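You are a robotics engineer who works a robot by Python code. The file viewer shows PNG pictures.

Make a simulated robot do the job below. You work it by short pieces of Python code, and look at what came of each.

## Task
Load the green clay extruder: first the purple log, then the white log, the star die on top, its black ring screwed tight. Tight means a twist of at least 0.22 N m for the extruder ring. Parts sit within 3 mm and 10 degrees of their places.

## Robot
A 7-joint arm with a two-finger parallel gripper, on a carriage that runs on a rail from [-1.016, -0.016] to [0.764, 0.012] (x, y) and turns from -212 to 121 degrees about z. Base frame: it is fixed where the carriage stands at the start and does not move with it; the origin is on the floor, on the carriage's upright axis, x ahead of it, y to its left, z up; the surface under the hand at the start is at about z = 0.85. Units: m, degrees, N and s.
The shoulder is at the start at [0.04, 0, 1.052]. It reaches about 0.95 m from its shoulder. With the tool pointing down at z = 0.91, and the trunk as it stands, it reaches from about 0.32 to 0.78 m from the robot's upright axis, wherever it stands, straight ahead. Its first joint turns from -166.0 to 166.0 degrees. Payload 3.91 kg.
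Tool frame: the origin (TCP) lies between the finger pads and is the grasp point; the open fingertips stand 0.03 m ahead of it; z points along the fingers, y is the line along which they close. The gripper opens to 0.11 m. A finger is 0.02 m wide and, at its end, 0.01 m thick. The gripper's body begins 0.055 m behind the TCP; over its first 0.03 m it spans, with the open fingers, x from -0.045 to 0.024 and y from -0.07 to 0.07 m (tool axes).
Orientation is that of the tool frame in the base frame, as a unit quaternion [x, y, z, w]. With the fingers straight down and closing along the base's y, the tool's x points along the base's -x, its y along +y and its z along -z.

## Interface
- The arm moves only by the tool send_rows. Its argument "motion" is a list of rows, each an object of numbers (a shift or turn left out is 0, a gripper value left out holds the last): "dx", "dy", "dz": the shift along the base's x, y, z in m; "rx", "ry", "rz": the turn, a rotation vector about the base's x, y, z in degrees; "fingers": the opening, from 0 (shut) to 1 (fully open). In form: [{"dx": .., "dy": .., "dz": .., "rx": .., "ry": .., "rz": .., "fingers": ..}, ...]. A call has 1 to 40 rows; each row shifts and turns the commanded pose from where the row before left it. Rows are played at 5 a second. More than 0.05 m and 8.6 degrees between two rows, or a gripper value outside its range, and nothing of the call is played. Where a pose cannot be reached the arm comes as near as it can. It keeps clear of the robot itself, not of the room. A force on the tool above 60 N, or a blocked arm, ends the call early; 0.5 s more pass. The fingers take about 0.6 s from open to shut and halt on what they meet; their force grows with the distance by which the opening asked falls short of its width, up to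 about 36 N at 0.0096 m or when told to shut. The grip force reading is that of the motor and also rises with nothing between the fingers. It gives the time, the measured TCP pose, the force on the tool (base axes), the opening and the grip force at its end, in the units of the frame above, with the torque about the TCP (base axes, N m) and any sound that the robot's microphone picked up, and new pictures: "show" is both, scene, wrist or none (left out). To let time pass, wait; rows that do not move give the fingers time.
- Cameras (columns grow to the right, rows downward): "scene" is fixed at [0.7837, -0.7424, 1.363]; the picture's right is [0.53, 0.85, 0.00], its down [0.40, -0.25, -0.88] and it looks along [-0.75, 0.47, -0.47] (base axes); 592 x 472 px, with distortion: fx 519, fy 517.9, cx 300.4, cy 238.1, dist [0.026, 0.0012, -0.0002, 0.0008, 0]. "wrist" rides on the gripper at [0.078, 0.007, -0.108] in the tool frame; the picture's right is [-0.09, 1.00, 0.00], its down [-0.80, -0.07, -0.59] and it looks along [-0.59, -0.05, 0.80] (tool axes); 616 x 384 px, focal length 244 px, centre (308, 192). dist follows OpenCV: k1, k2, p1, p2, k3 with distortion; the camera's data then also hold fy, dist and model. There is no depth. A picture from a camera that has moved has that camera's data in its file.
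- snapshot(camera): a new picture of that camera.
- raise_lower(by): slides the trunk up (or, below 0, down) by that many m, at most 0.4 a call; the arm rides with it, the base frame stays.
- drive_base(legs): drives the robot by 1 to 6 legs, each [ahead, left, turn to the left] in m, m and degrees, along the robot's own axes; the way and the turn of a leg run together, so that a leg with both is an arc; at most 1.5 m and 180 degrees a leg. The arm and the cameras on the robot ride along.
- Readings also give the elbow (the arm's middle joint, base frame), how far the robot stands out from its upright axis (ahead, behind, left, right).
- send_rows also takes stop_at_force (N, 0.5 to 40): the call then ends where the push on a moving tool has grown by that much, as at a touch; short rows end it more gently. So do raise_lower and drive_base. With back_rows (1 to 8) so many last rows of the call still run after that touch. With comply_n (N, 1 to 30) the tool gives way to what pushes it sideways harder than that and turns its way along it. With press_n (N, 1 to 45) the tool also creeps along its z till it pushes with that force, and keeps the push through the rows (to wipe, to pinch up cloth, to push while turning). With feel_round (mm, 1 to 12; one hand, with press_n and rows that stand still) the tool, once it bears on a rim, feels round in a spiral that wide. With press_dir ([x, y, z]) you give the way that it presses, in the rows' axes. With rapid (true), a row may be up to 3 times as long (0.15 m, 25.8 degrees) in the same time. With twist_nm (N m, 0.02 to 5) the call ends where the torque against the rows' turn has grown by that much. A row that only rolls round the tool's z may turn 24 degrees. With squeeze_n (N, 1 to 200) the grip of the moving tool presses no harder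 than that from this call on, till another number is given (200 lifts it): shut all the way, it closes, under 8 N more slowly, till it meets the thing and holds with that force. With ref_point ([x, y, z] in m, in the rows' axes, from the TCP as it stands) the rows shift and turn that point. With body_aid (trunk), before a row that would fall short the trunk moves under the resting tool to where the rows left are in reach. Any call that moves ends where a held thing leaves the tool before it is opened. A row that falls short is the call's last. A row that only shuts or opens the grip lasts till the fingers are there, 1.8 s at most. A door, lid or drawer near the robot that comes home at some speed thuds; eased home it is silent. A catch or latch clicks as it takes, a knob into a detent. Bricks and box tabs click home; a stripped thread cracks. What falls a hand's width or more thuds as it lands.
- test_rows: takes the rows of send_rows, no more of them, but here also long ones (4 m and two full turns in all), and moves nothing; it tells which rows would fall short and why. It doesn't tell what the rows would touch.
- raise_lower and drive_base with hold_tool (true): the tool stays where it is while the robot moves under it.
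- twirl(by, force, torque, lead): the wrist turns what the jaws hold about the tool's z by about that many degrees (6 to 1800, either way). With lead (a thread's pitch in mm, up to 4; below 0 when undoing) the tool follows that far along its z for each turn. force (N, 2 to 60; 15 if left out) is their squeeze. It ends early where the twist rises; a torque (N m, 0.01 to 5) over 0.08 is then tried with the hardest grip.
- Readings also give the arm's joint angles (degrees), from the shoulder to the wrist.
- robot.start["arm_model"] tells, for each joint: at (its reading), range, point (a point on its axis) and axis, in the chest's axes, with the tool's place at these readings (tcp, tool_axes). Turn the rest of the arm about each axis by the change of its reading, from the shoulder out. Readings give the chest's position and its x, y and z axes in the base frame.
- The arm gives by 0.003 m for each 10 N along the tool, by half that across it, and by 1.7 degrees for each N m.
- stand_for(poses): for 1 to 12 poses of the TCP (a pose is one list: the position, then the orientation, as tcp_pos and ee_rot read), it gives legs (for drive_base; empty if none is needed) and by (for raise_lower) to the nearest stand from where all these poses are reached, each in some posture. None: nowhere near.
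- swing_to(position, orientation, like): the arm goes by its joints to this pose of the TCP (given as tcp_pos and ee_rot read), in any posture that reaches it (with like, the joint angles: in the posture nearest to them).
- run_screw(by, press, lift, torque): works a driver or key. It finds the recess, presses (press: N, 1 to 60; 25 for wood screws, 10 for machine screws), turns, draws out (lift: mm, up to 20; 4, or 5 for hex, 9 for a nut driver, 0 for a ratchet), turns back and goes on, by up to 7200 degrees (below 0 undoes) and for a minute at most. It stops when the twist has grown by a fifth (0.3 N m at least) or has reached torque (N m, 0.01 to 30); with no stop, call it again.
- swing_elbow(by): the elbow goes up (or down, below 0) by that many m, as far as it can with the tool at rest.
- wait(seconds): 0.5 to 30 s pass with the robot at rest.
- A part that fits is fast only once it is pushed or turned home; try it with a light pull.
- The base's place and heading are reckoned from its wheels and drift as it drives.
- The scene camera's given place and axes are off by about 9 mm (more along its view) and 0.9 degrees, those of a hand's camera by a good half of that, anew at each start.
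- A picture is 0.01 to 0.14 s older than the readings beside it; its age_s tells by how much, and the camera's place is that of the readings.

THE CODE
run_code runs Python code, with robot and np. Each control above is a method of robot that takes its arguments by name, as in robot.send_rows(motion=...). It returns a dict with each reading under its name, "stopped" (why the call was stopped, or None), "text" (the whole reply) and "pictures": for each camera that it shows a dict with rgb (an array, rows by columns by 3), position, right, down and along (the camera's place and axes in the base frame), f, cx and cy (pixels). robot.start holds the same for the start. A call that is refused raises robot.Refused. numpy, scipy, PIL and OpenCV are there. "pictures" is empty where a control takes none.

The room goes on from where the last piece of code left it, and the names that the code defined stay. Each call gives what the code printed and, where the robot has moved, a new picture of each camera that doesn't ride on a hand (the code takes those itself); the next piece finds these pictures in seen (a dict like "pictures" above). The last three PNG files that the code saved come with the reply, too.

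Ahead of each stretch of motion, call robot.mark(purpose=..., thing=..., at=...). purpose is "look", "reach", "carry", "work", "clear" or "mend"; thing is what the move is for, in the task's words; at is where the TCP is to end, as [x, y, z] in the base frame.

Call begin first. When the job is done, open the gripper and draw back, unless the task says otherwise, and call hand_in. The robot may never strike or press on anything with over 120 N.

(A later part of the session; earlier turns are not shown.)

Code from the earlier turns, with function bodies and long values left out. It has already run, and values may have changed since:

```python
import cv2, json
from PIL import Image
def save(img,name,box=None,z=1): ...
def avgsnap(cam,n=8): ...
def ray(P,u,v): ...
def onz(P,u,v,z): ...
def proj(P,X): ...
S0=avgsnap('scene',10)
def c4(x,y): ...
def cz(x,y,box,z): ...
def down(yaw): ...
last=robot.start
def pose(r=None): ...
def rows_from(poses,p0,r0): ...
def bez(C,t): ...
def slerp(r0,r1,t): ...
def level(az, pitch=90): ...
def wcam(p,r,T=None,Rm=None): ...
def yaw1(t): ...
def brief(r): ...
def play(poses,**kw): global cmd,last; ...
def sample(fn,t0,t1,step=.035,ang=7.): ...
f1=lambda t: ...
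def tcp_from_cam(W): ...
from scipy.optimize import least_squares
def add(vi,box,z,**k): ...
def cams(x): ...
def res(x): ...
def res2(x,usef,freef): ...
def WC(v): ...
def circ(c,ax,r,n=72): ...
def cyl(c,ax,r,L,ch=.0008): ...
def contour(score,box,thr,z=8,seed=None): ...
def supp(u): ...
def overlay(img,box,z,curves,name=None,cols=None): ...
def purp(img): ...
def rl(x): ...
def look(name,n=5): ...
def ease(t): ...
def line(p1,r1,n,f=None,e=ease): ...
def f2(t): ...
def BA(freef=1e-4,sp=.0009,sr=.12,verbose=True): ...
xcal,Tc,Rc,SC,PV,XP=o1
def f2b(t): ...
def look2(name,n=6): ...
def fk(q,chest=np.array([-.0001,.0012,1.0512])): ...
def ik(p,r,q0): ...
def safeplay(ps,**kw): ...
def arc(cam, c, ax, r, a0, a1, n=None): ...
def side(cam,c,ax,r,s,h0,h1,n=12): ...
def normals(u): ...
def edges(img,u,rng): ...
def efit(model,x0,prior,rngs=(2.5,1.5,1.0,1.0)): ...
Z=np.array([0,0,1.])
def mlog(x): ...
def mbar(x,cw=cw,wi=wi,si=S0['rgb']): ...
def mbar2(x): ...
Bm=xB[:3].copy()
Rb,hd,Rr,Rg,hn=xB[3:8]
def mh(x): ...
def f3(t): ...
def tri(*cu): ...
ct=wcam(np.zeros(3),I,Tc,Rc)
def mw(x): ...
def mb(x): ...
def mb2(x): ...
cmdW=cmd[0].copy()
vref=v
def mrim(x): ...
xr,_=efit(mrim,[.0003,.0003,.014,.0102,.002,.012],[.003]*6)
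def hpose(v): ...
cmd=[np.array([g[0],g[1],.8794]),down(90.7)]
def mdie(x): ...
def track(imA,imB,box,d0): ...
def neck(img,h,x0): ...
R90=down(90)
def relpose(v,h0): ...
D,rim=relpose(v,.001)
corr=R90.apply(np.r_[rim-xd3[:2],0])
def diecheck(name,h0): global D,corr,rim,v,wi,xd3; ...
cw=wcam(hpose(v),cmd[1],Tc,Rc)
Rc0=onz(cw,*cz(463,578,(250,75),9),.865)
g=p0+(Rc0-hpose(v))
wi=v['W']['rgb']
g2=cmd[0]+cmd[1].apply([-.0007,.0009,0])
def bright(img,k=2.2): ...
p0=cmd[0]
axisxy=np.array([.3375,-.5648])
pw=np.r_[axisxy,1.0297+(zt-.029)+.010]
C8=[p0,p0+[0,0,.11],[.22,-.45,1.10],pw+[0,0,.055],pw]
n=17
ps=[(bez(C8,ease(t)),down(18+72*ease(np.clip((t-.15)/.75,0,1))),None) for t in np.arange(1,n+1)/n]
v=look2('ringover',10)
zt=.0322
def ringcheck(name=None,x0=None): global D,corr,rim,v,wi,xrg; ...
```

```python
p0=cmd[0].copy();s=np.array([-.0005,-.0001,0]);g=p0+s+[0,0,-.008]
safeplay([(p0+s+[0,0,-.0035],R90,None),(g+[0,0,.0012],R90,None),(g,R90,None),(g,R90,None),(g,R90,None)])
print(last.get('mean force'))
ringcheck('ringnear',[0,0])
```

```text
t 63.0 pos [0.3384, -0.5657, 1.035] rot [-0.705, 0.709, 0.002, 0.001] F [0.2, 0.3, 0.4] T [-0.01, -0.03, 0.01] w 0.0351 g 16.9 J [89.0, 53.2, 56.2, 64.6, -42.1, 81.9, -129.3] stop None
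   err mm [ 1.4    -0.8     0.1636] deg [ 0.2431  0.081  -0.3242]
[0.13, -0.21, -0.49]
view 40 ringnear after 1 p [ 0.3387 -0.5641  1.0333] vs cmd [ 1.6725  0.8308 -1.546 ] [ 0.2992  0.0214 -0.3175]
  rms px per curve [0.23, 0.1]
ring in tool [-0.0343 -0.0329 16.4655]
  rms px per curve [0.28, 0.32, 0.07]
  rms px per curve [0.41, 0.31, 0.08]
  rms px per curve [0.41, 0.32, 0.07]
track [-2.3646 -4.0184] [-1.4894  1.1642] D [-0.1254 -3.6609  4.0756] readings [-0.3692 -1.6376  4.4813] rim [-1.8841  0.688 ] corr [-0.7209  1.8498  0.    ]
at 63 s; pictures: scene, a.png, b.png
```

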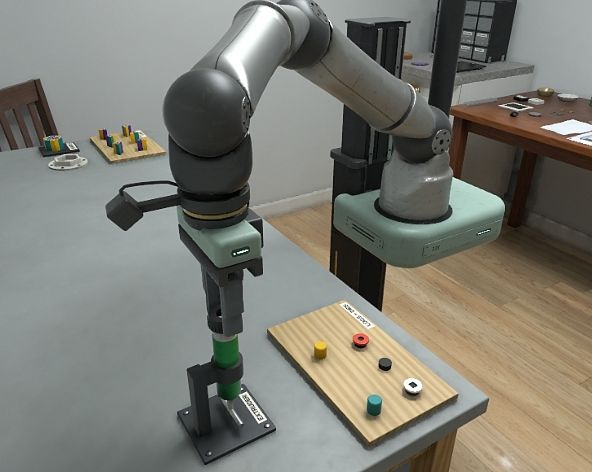

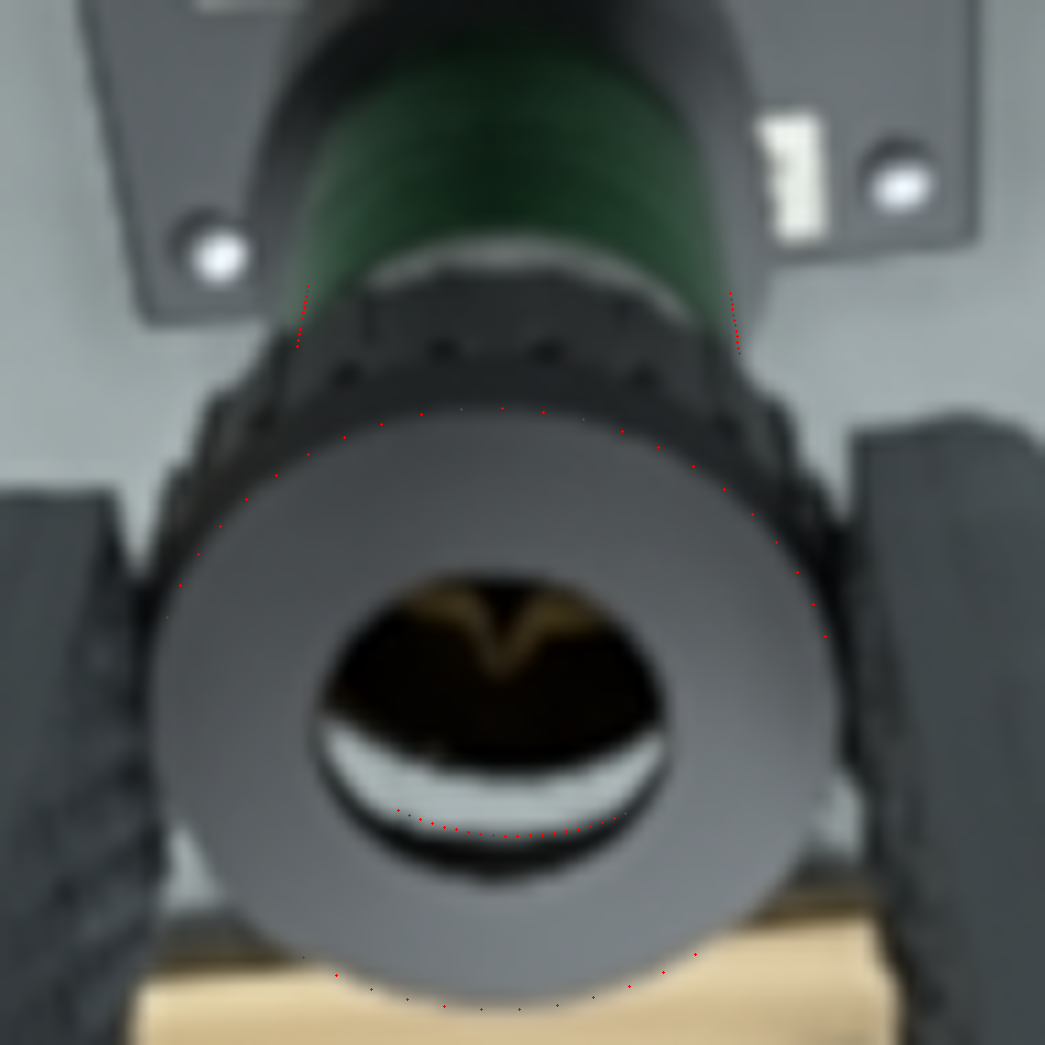

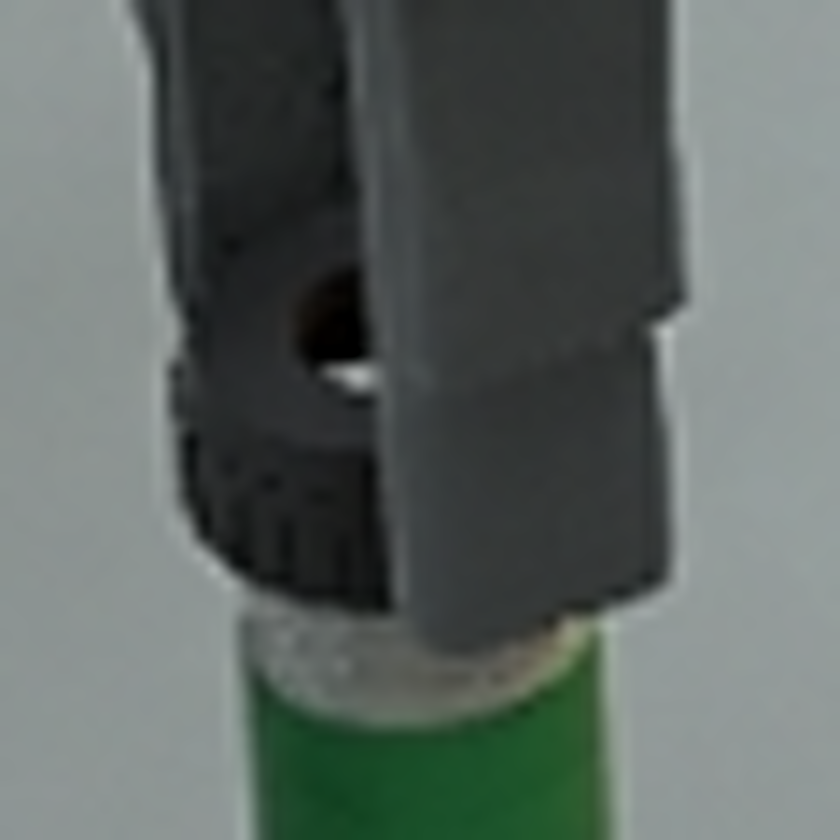

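```python
body=cmdW+R90.apply([0,-.065,-.085]);ub=proj(SC,body)[0]
for h in [.004,.0045,.005]:
    m1=lambda x:[(wi,proj(ct,arc(ct,np.array([x[0],x[1],.029+h]),-Z,xr[2],140,220,30)))]
    m2=lambda x:[(wi,proj(ct,arc(ct,np.array([x[0],x[1],.029+xr[5]+h]),-Z,xr[2],-35,35,20)))]
    print(h,efit(m1,[.0012,.0004],[.003,.003],rngs=(1.2,1,1))[0]*1e3,efit(m2,[.0006,.0004],[.003,.003],rngs=(1.,.7,.7))[0]*1e3)
# scene: ring's left edge and lower edge against the barrel's axis
si=v['S']['rgb']
ms=lambda x:[(si,proj(SC,side(SC,Bm+x,Z,.0175,-1,.001,.009))),(si,proj(SC,arc(SC,Bm+x,Z,.0173,-75,-10)))]
xs,_=efit(ms,[0,0,.001],[.0003,.003,.003]);print(xs*1e3)
overlay(si,(195,290,255,350),14,[np.vstack([u for _,u in ms(xs)]),proj(SC,circ(Bm-Z*hn,Z,.014))],'b.png');
```

```text
rms px per curve [0.16]
  rms px per curve [0.15]
0.004 [1.9562 0.4658] [0.9515 0.5414]
  rms px per curve [0.15]
  rms px per curve [0.15]
0.0045 [1.6563 0.4349] [0.7789 0.5229]
  rms px per curve [0.14]
  rms px per curve [0.15]
0.005 [1.3581 0.3996] [0.6033 0.5155]
  rms px per curve [0.17, 0.12]
[-0.0053 -0.4394  1.8366]
at 63 s; pictures: b.png
```

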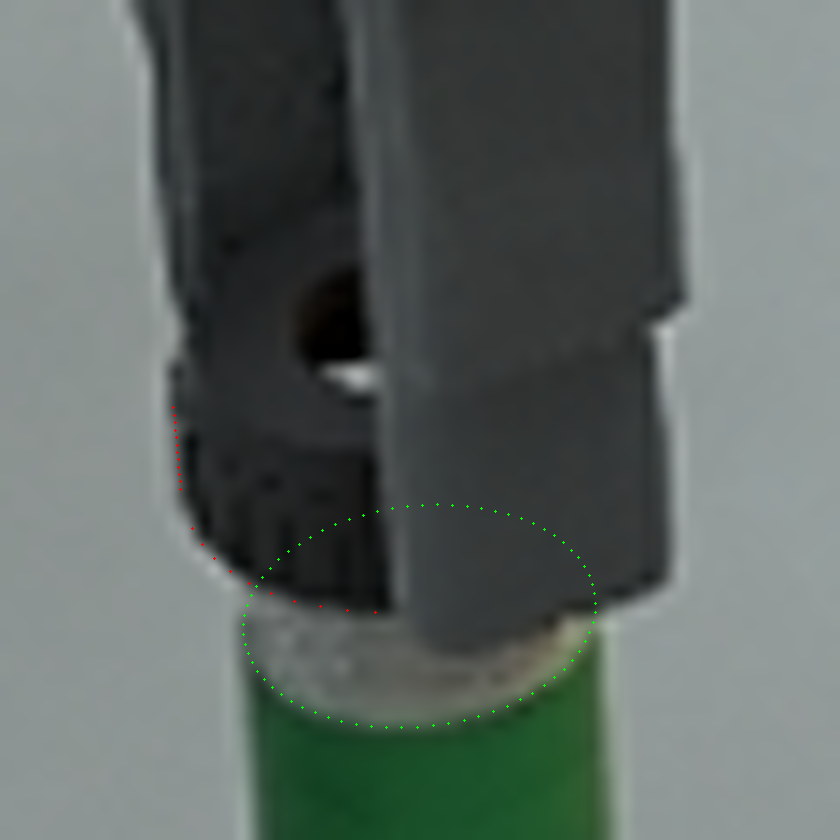

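```python
p0=cmd[0].copy();s=np.array([-.0004,-.0003,0])
ps=[(p0+s+[0,0,-z],R90,None) for z in np.arange(.001,.0141,.0013)]
safeplay(ps,stop_at_force=4)
print(last['text'])
ringxy=(p0+s)[:2]
v=look2('ringon',8)
save(v['W']['rgb'],'a.png',(260,95,355,190),10)
save(v['S']['rgb'],'b.png',(195,290,255,350),14)
```

```text
t 65.0 pos [0.3386, -0.5649, 1.0272] rot [-0.705, 0.709, 0.002, 0.001] F [-0.6, 0.5, -0.6] T [0.04, 0.02, 0.0] w 0.0351 g 17.3 J [89.1, 53.5, 55.9, 65.2, -42.2, 81.0, -129.2] stop stopped in row 8: the force on the tool changed by as much as was asked; the commanded pose now lies on the row's line, as far along as the tool got
   err mm [2.     0.3    6.3636] deg [ 0.2431  0.081  -0.3242]
t: 65.0
tcp_pos: [0.3386, -0.5649, 1.0272]
ee_rot: [-0.705, 0.709, 0.002, 0.001]
wrist_force: [-0.6, 0.5, -0.6]
ft_torque: [0.04, 0.02, 0.0]
gripper_width: 0.0351
grasp_force: 17.3
joint angles: [89.1, 53.5, 55.9, 65.2, -42.2, 81.0, -129.2]
elbow: [0.0765, -0.3165, 1.2609]
joints allow a turn about the tool's z of: [330.0, -50.0]
trunk travel left (down, up): [-0.498, 0.092]
robot x, y, heading: [-0.0, -0.0018, -0.2]
stands out: [0.976, 1.228, 0.223, 0.669]
chest position: [-0.0003, 0.0002, 1.0527]
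chest axes: [[1.0, 0.0, 0.0], [0.0, 1.0, 0.0], [0.0, 0.0, 1.0]]
stopped in row 8: the force on the tool changed by as much as was asked; the commanded pose now lies on the row's line, as far along as the tool got
view 41 ringon after 1 p [ 0.3368 -0.5642  1.0275] vs cmd [-1.8314  0.7175  0.3372] [ 0.1589 -0.1155 -0.0604]
at 65 s; pictures: scene, a.png, b.png
```

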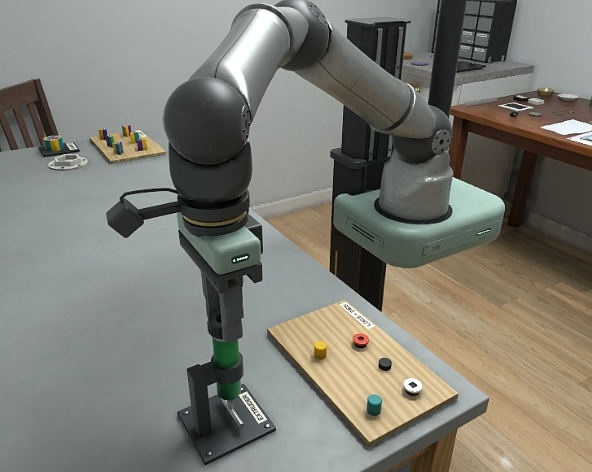

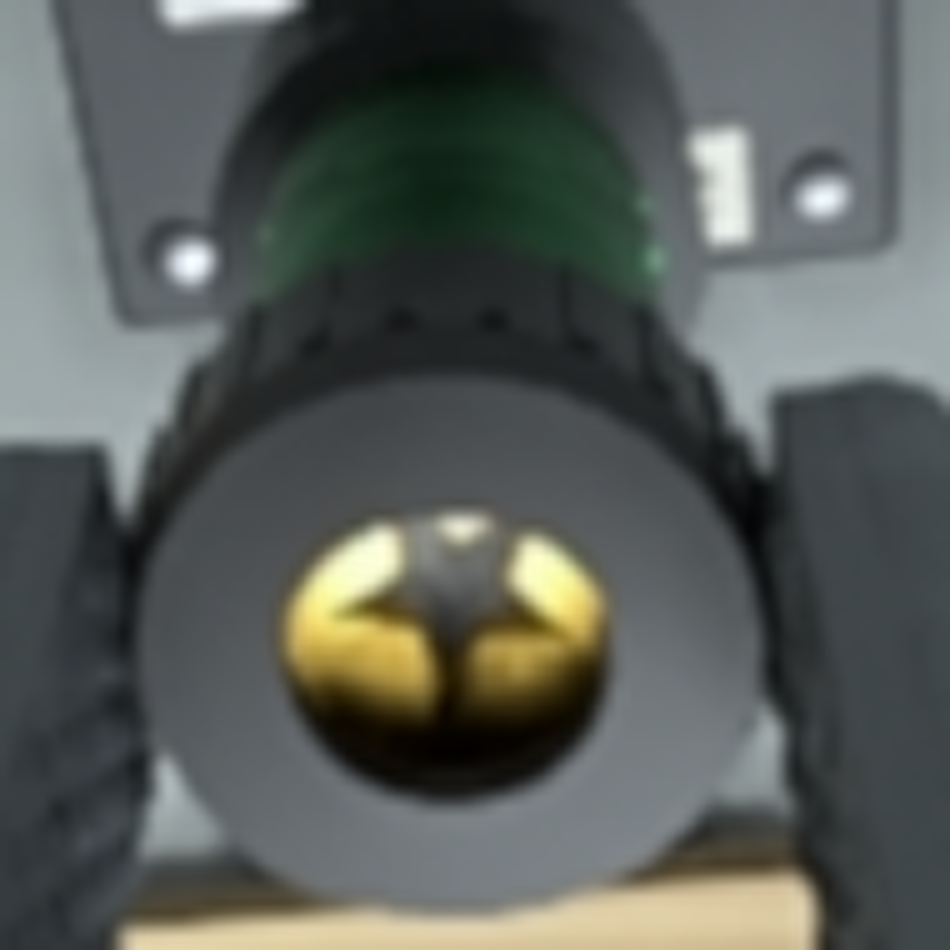

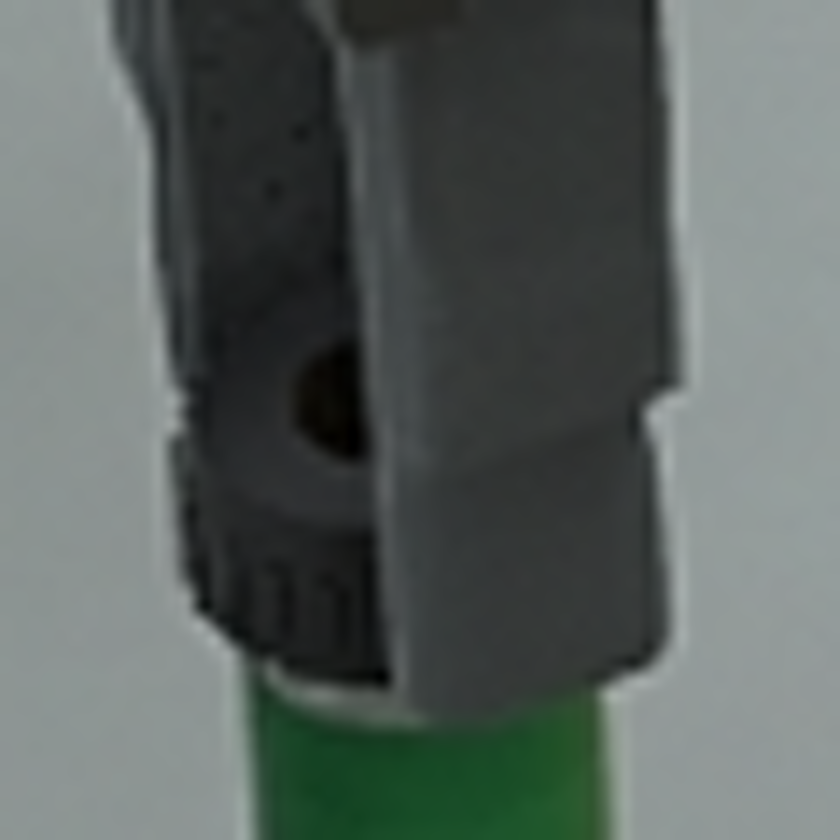

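```python
cmd=[np.r_[ringxy,1.0273],R90]
rows=[dict(rz=-18.) for i in range(16)]
t=robot.test_rows(motion=rows)['text'];print(t)
assert t.startswith('every')
robot.mark(purpose='work',thing='black ring',at=[float(ringxy[0]),float(ringxy[1]),1.022])
last=robot.send_rows(motion=rows,press_n=4,twist_nm=.25)
print(last['text'])
cmd=[np.r_[ringxy,last['tcp_pos'][2]],pose()[1]]
v=look2('turn1',8)
save(v['W']['rgb'],'a.png',(260,95,355,190),10)
save(v['S']['rgb'],'b.png',(195,295,255,355),14)
```

```text
every row is in reach
t: 68.7
tcp_pos: [0.3379, -0.5651, 1.0263]
ee_rot: [0.987, -0.16, 0.001, -0.001]
wrist_force: [0.8, 0.3, 3.9]
ft_torque: [0.04, -0.01, 0.04]
gripper_width: 0.035
grasp_force: 17.4
joint angles: [56.5, 42.9, -10.5, 65.7, 7.7, 72.1, 131.7]
elbow: [0.1909, -0.2409, 1.3078]
joints allow a turn about the tool's z of: [50.0, -330.0]
trunk travel left (down, up): [-0.498, 0.092]
robot x, y, heading: [-0.0, -0.0018, -0.2]
stands out: [0.976, 1.227, 0.223, 0.626]
chest position: [-0.0004, 0.0004, 1.0528]
chest axes: [[1.0, 0.0, 0.0001], [0.0, 1.0, -0.0002], [-0.0001, 0.0002, 1.0]]
view 42 turn1 after 1 p [ 0.338  -0.5652  1.0262] vs cmd [ 1.395  -0.0221 -0.1186] [-0.088   0.0436  0.0382]
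at 69 s; pictures: scene, a.png, b.png
```

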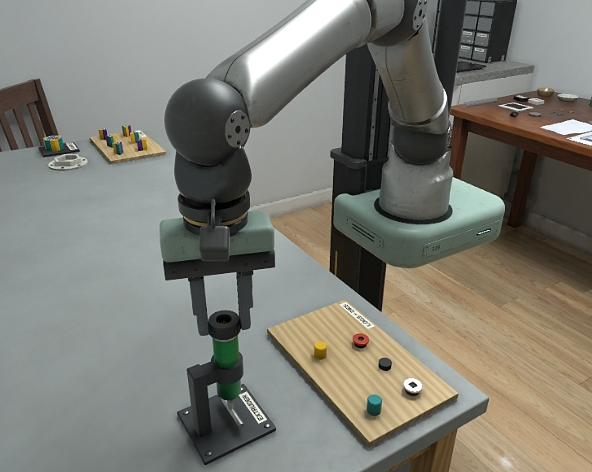

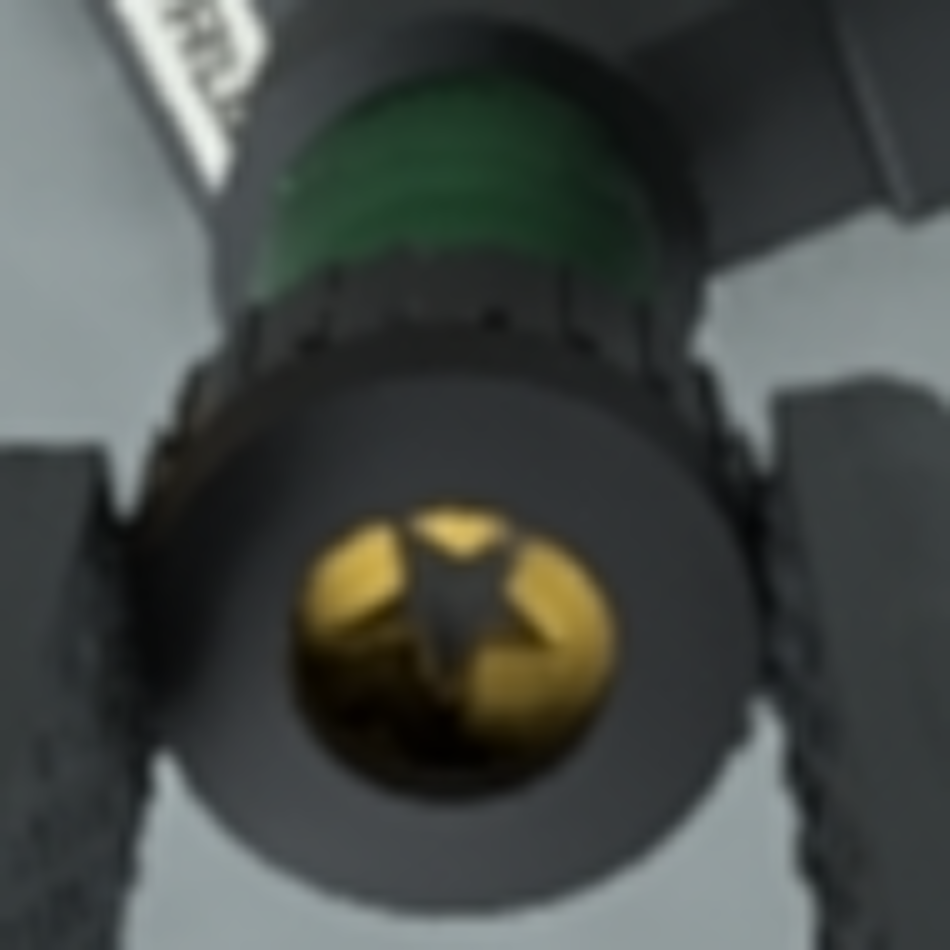

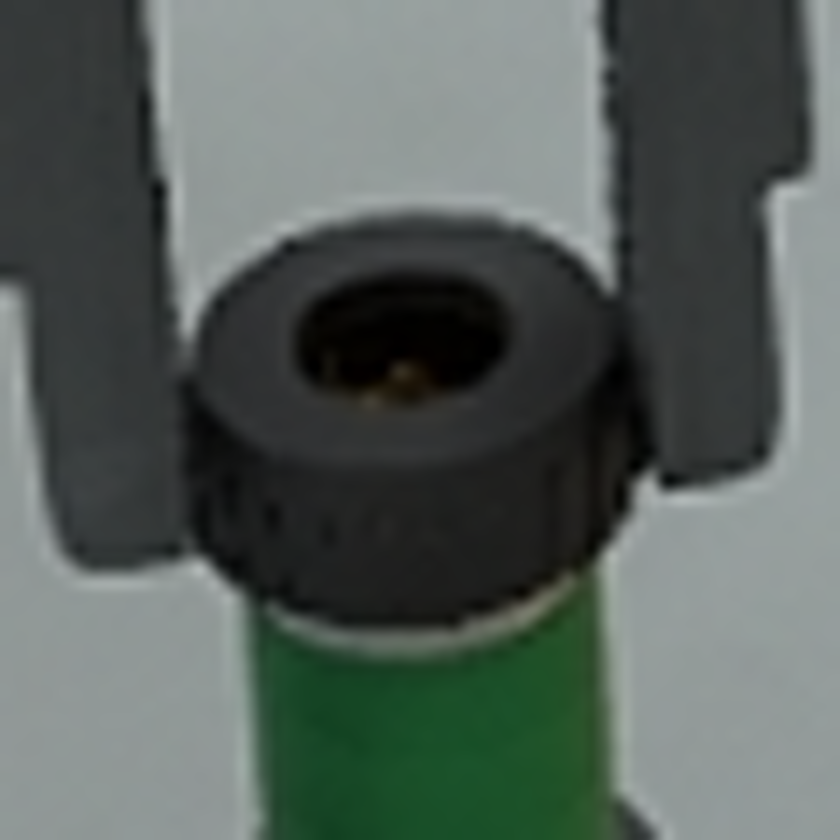

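```python
robot.mark(purpose='work',thing='black ring',at=[float(ringxy[0]),float(ringxy[1]),1.022])
last=robot.twirl(by=1080,force=15,torque=.33,lead=2.0)
print(last['text'])
cmd=[np.r_[ringxy,last['tcp_pos'][2]],pose()[1]]
v=look2('turn2',8)
save(v['W']['rgb'],'a.png',(260,95,355,190),10)
save(v['S']['rgb'],'b.png',(195,295,255,355),14)
```

```text
t: 109.7
tcp_pos: [0.338, -0.5657, 1.0226]
ee_rot: [0.682, 0.731, 0.003, -0.005]
wrist_force: [0.0, 0.6, -0.6]
mean force: [0.22, 0.0, 0.01]
ft_torque: [0.0, 0.04, 0.02]
gripper_width: 0.0547
grasp_force: 0.0
joint angles: [56.0, 43.6, -11.7, 65.1, 8.6, 72.8, 18.8]
elbow: [0.1959, -0.2438, 1.3046]
trunk travel left (down, up): [-0.498, 0.092]
robot x, y, heading: [-0.0, -0.0018, -0.2]
stands out: [0.976, 1.227, 0.223, 0.619]
chest position: [-0.0003, 0.0002, 1.0528]
chest axes: [[1.0, 0.0, 0.0], [0.0, 1.0, 0.0], [0.0, 0.0, 1.0]]
fingers rolled: 846.0
strokes: 7
stopped: the twist at the wrist rose to the torque asked for
view 43 turn2 after 1 p [ 0.3376 -0.5649  1.0228] vs cmd [0.9732 0.2629 0.2336] [-0.0057 -0.0489  0.0277]
at 110 s; pictures: scene, a.png, b.png
```

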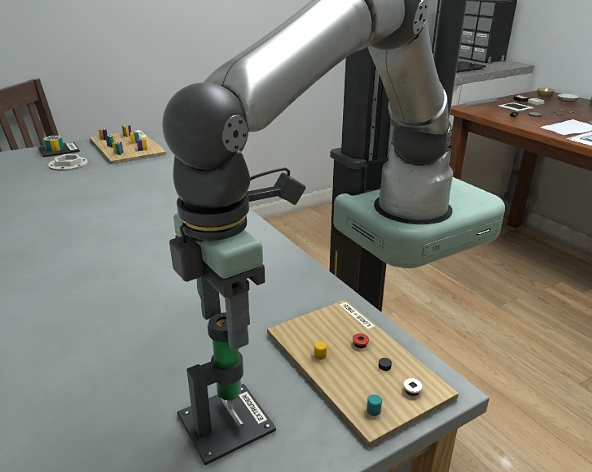

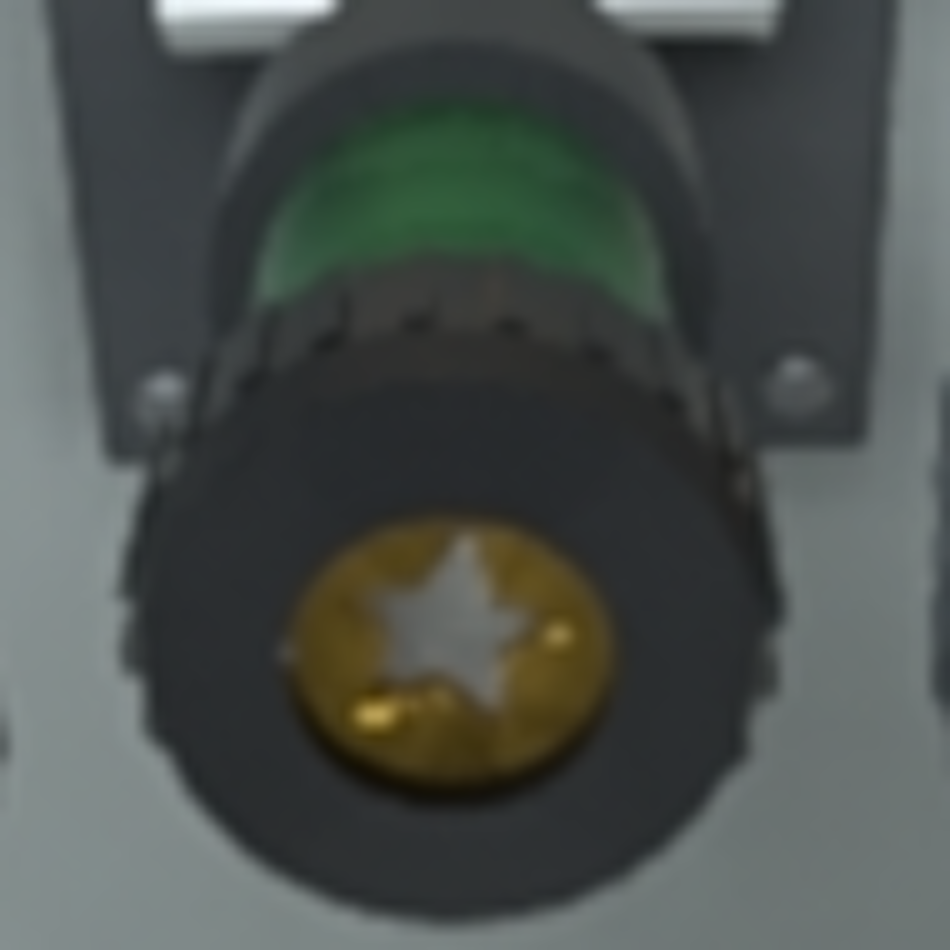

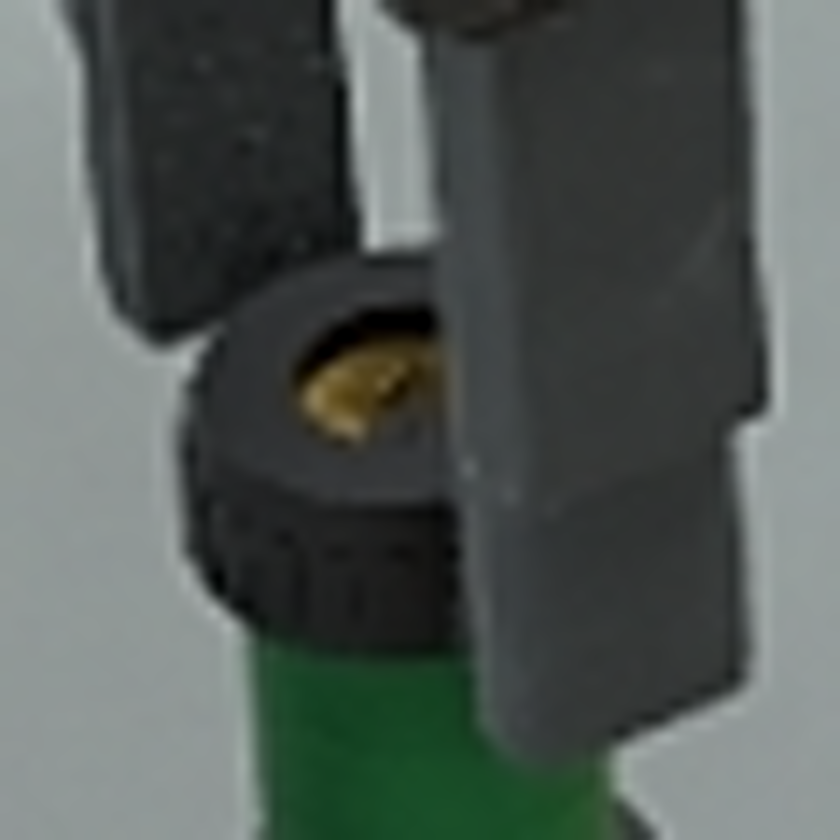

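```python
g=cmd[0]+[0,0,.11]
robot.mark(purpose='clear',thing='black ring',at=g.tolist())
safeplay(line(g,cmd[1],6))
print(last['text'])
v=look2('end',8)
a=cv2.resize(S0['rgb'][270:472,160:470],None,fx=3,fy=3,interpolation=cv2.INTER_CUBIC);b=cv2.resize(v['S']['rgb'][270:472,160:470],None,fx=3,fy=3,interpolation=cv2.INTER_CUBIC)
Image.fromarray(np.vstack([a,b])).save('a.png')
save(v['S']['rgb'],'b.png',(195,300,255,360),14)
save(v['W']['rgb'],'c.png',(270,50,350,130),10)
```

```text
t 111.4 pos [0.3363, -0.5644, 1.133] rot [0.682, 0.731, 0.004, -0.006] F [-1.0, -0.7, 0.1] T [0.01, 0.02, 0.01] w 0.0547 g 0.1 J [56.8, 41.8, -12.3, 50.6, 8.3, 89.0, 19.6] stop None
   err mm [-0.3  0.8  0.4] deg [ 0.162   0.0056 -0.0002]
t: 111.4
tcp_pos: [0.3363, -0.5644, 1.133]
ee_rot: [0.682, 0.731, 0.004, -0.006]
wrist_force: [-1.0, -0.7, 0.1]
ft_torque: [0.01, 0.02, 0.01]
gripper_width: 0.0547
grasp_force: 0.1
joint angles: [56.8, 41.8, -12.3, 50.6, 8.3, 89.0, 19.6]
elbow: [0.1871, -0.236, 1.3137]
joints allow a turn about the tool's z of: [160.0, -210.0]
trunk travel left (down, up): [-0.498, 0.092]
robot x, y, heading: [-0.0, -0.0018, -0.2]
stands out: [0.976, 1.227, 0.222, 0.619]
chest position: [-0.0003, 0.0001, 1.0528]
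chest axes: [[1.0, 0.0, 0.0], [0.0, 1.0, 0.0001], [0.0, -0.0001, 1.0]]
view 44 end after 1 p [ 0.3382 -0.5648  1.1323] vs cmd [ 1.5585  0.3759 -0.346 ] [ 0.0543 -0.0291  0.12  ]
at 111 s; pictures: scene, a.png, b.png, c.png
```

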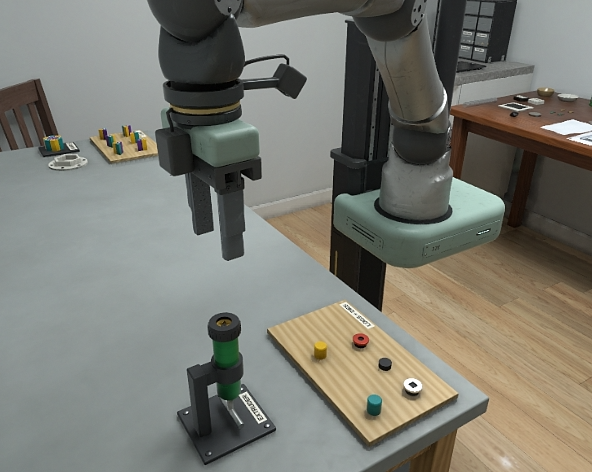

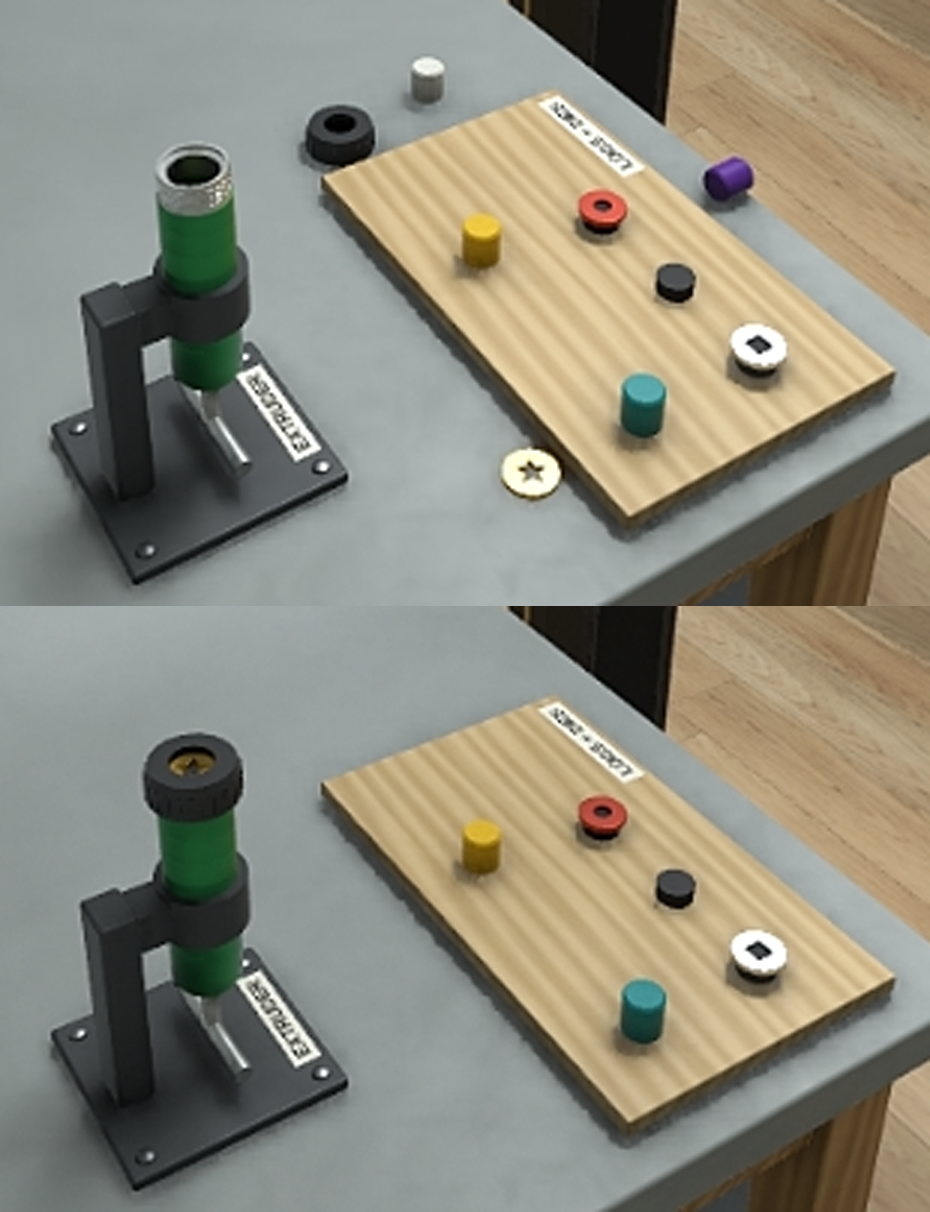

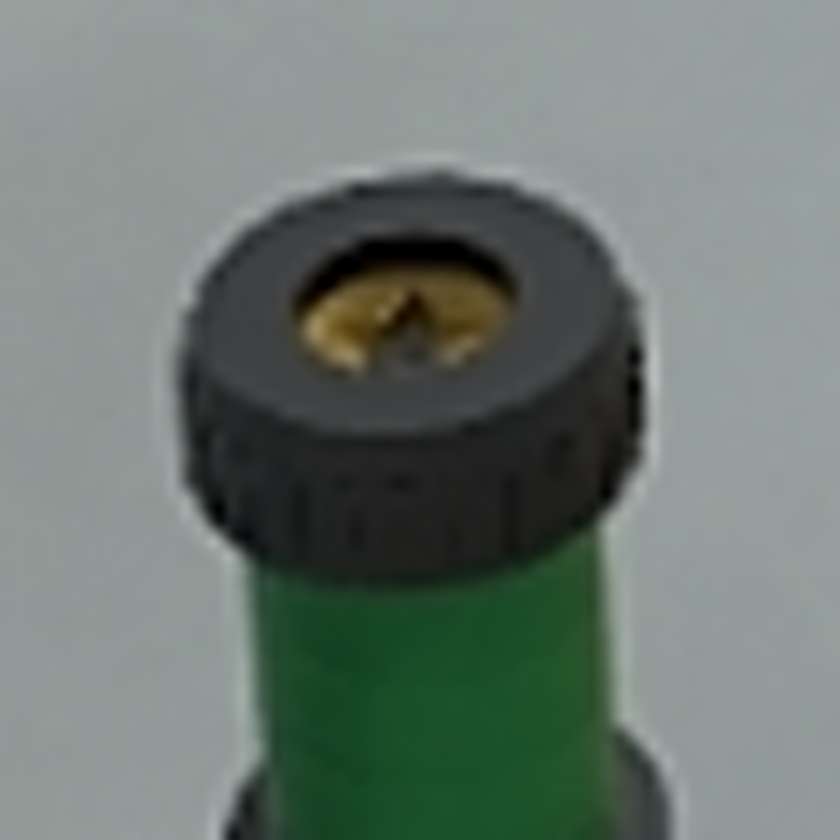

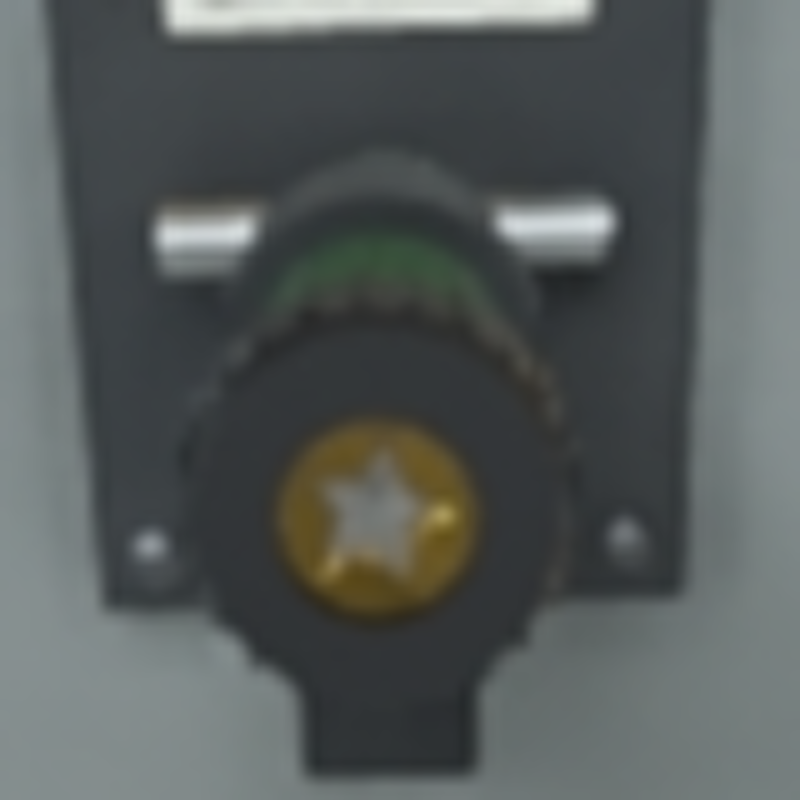

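Request:
hand_in()

```text
Handed in.
```

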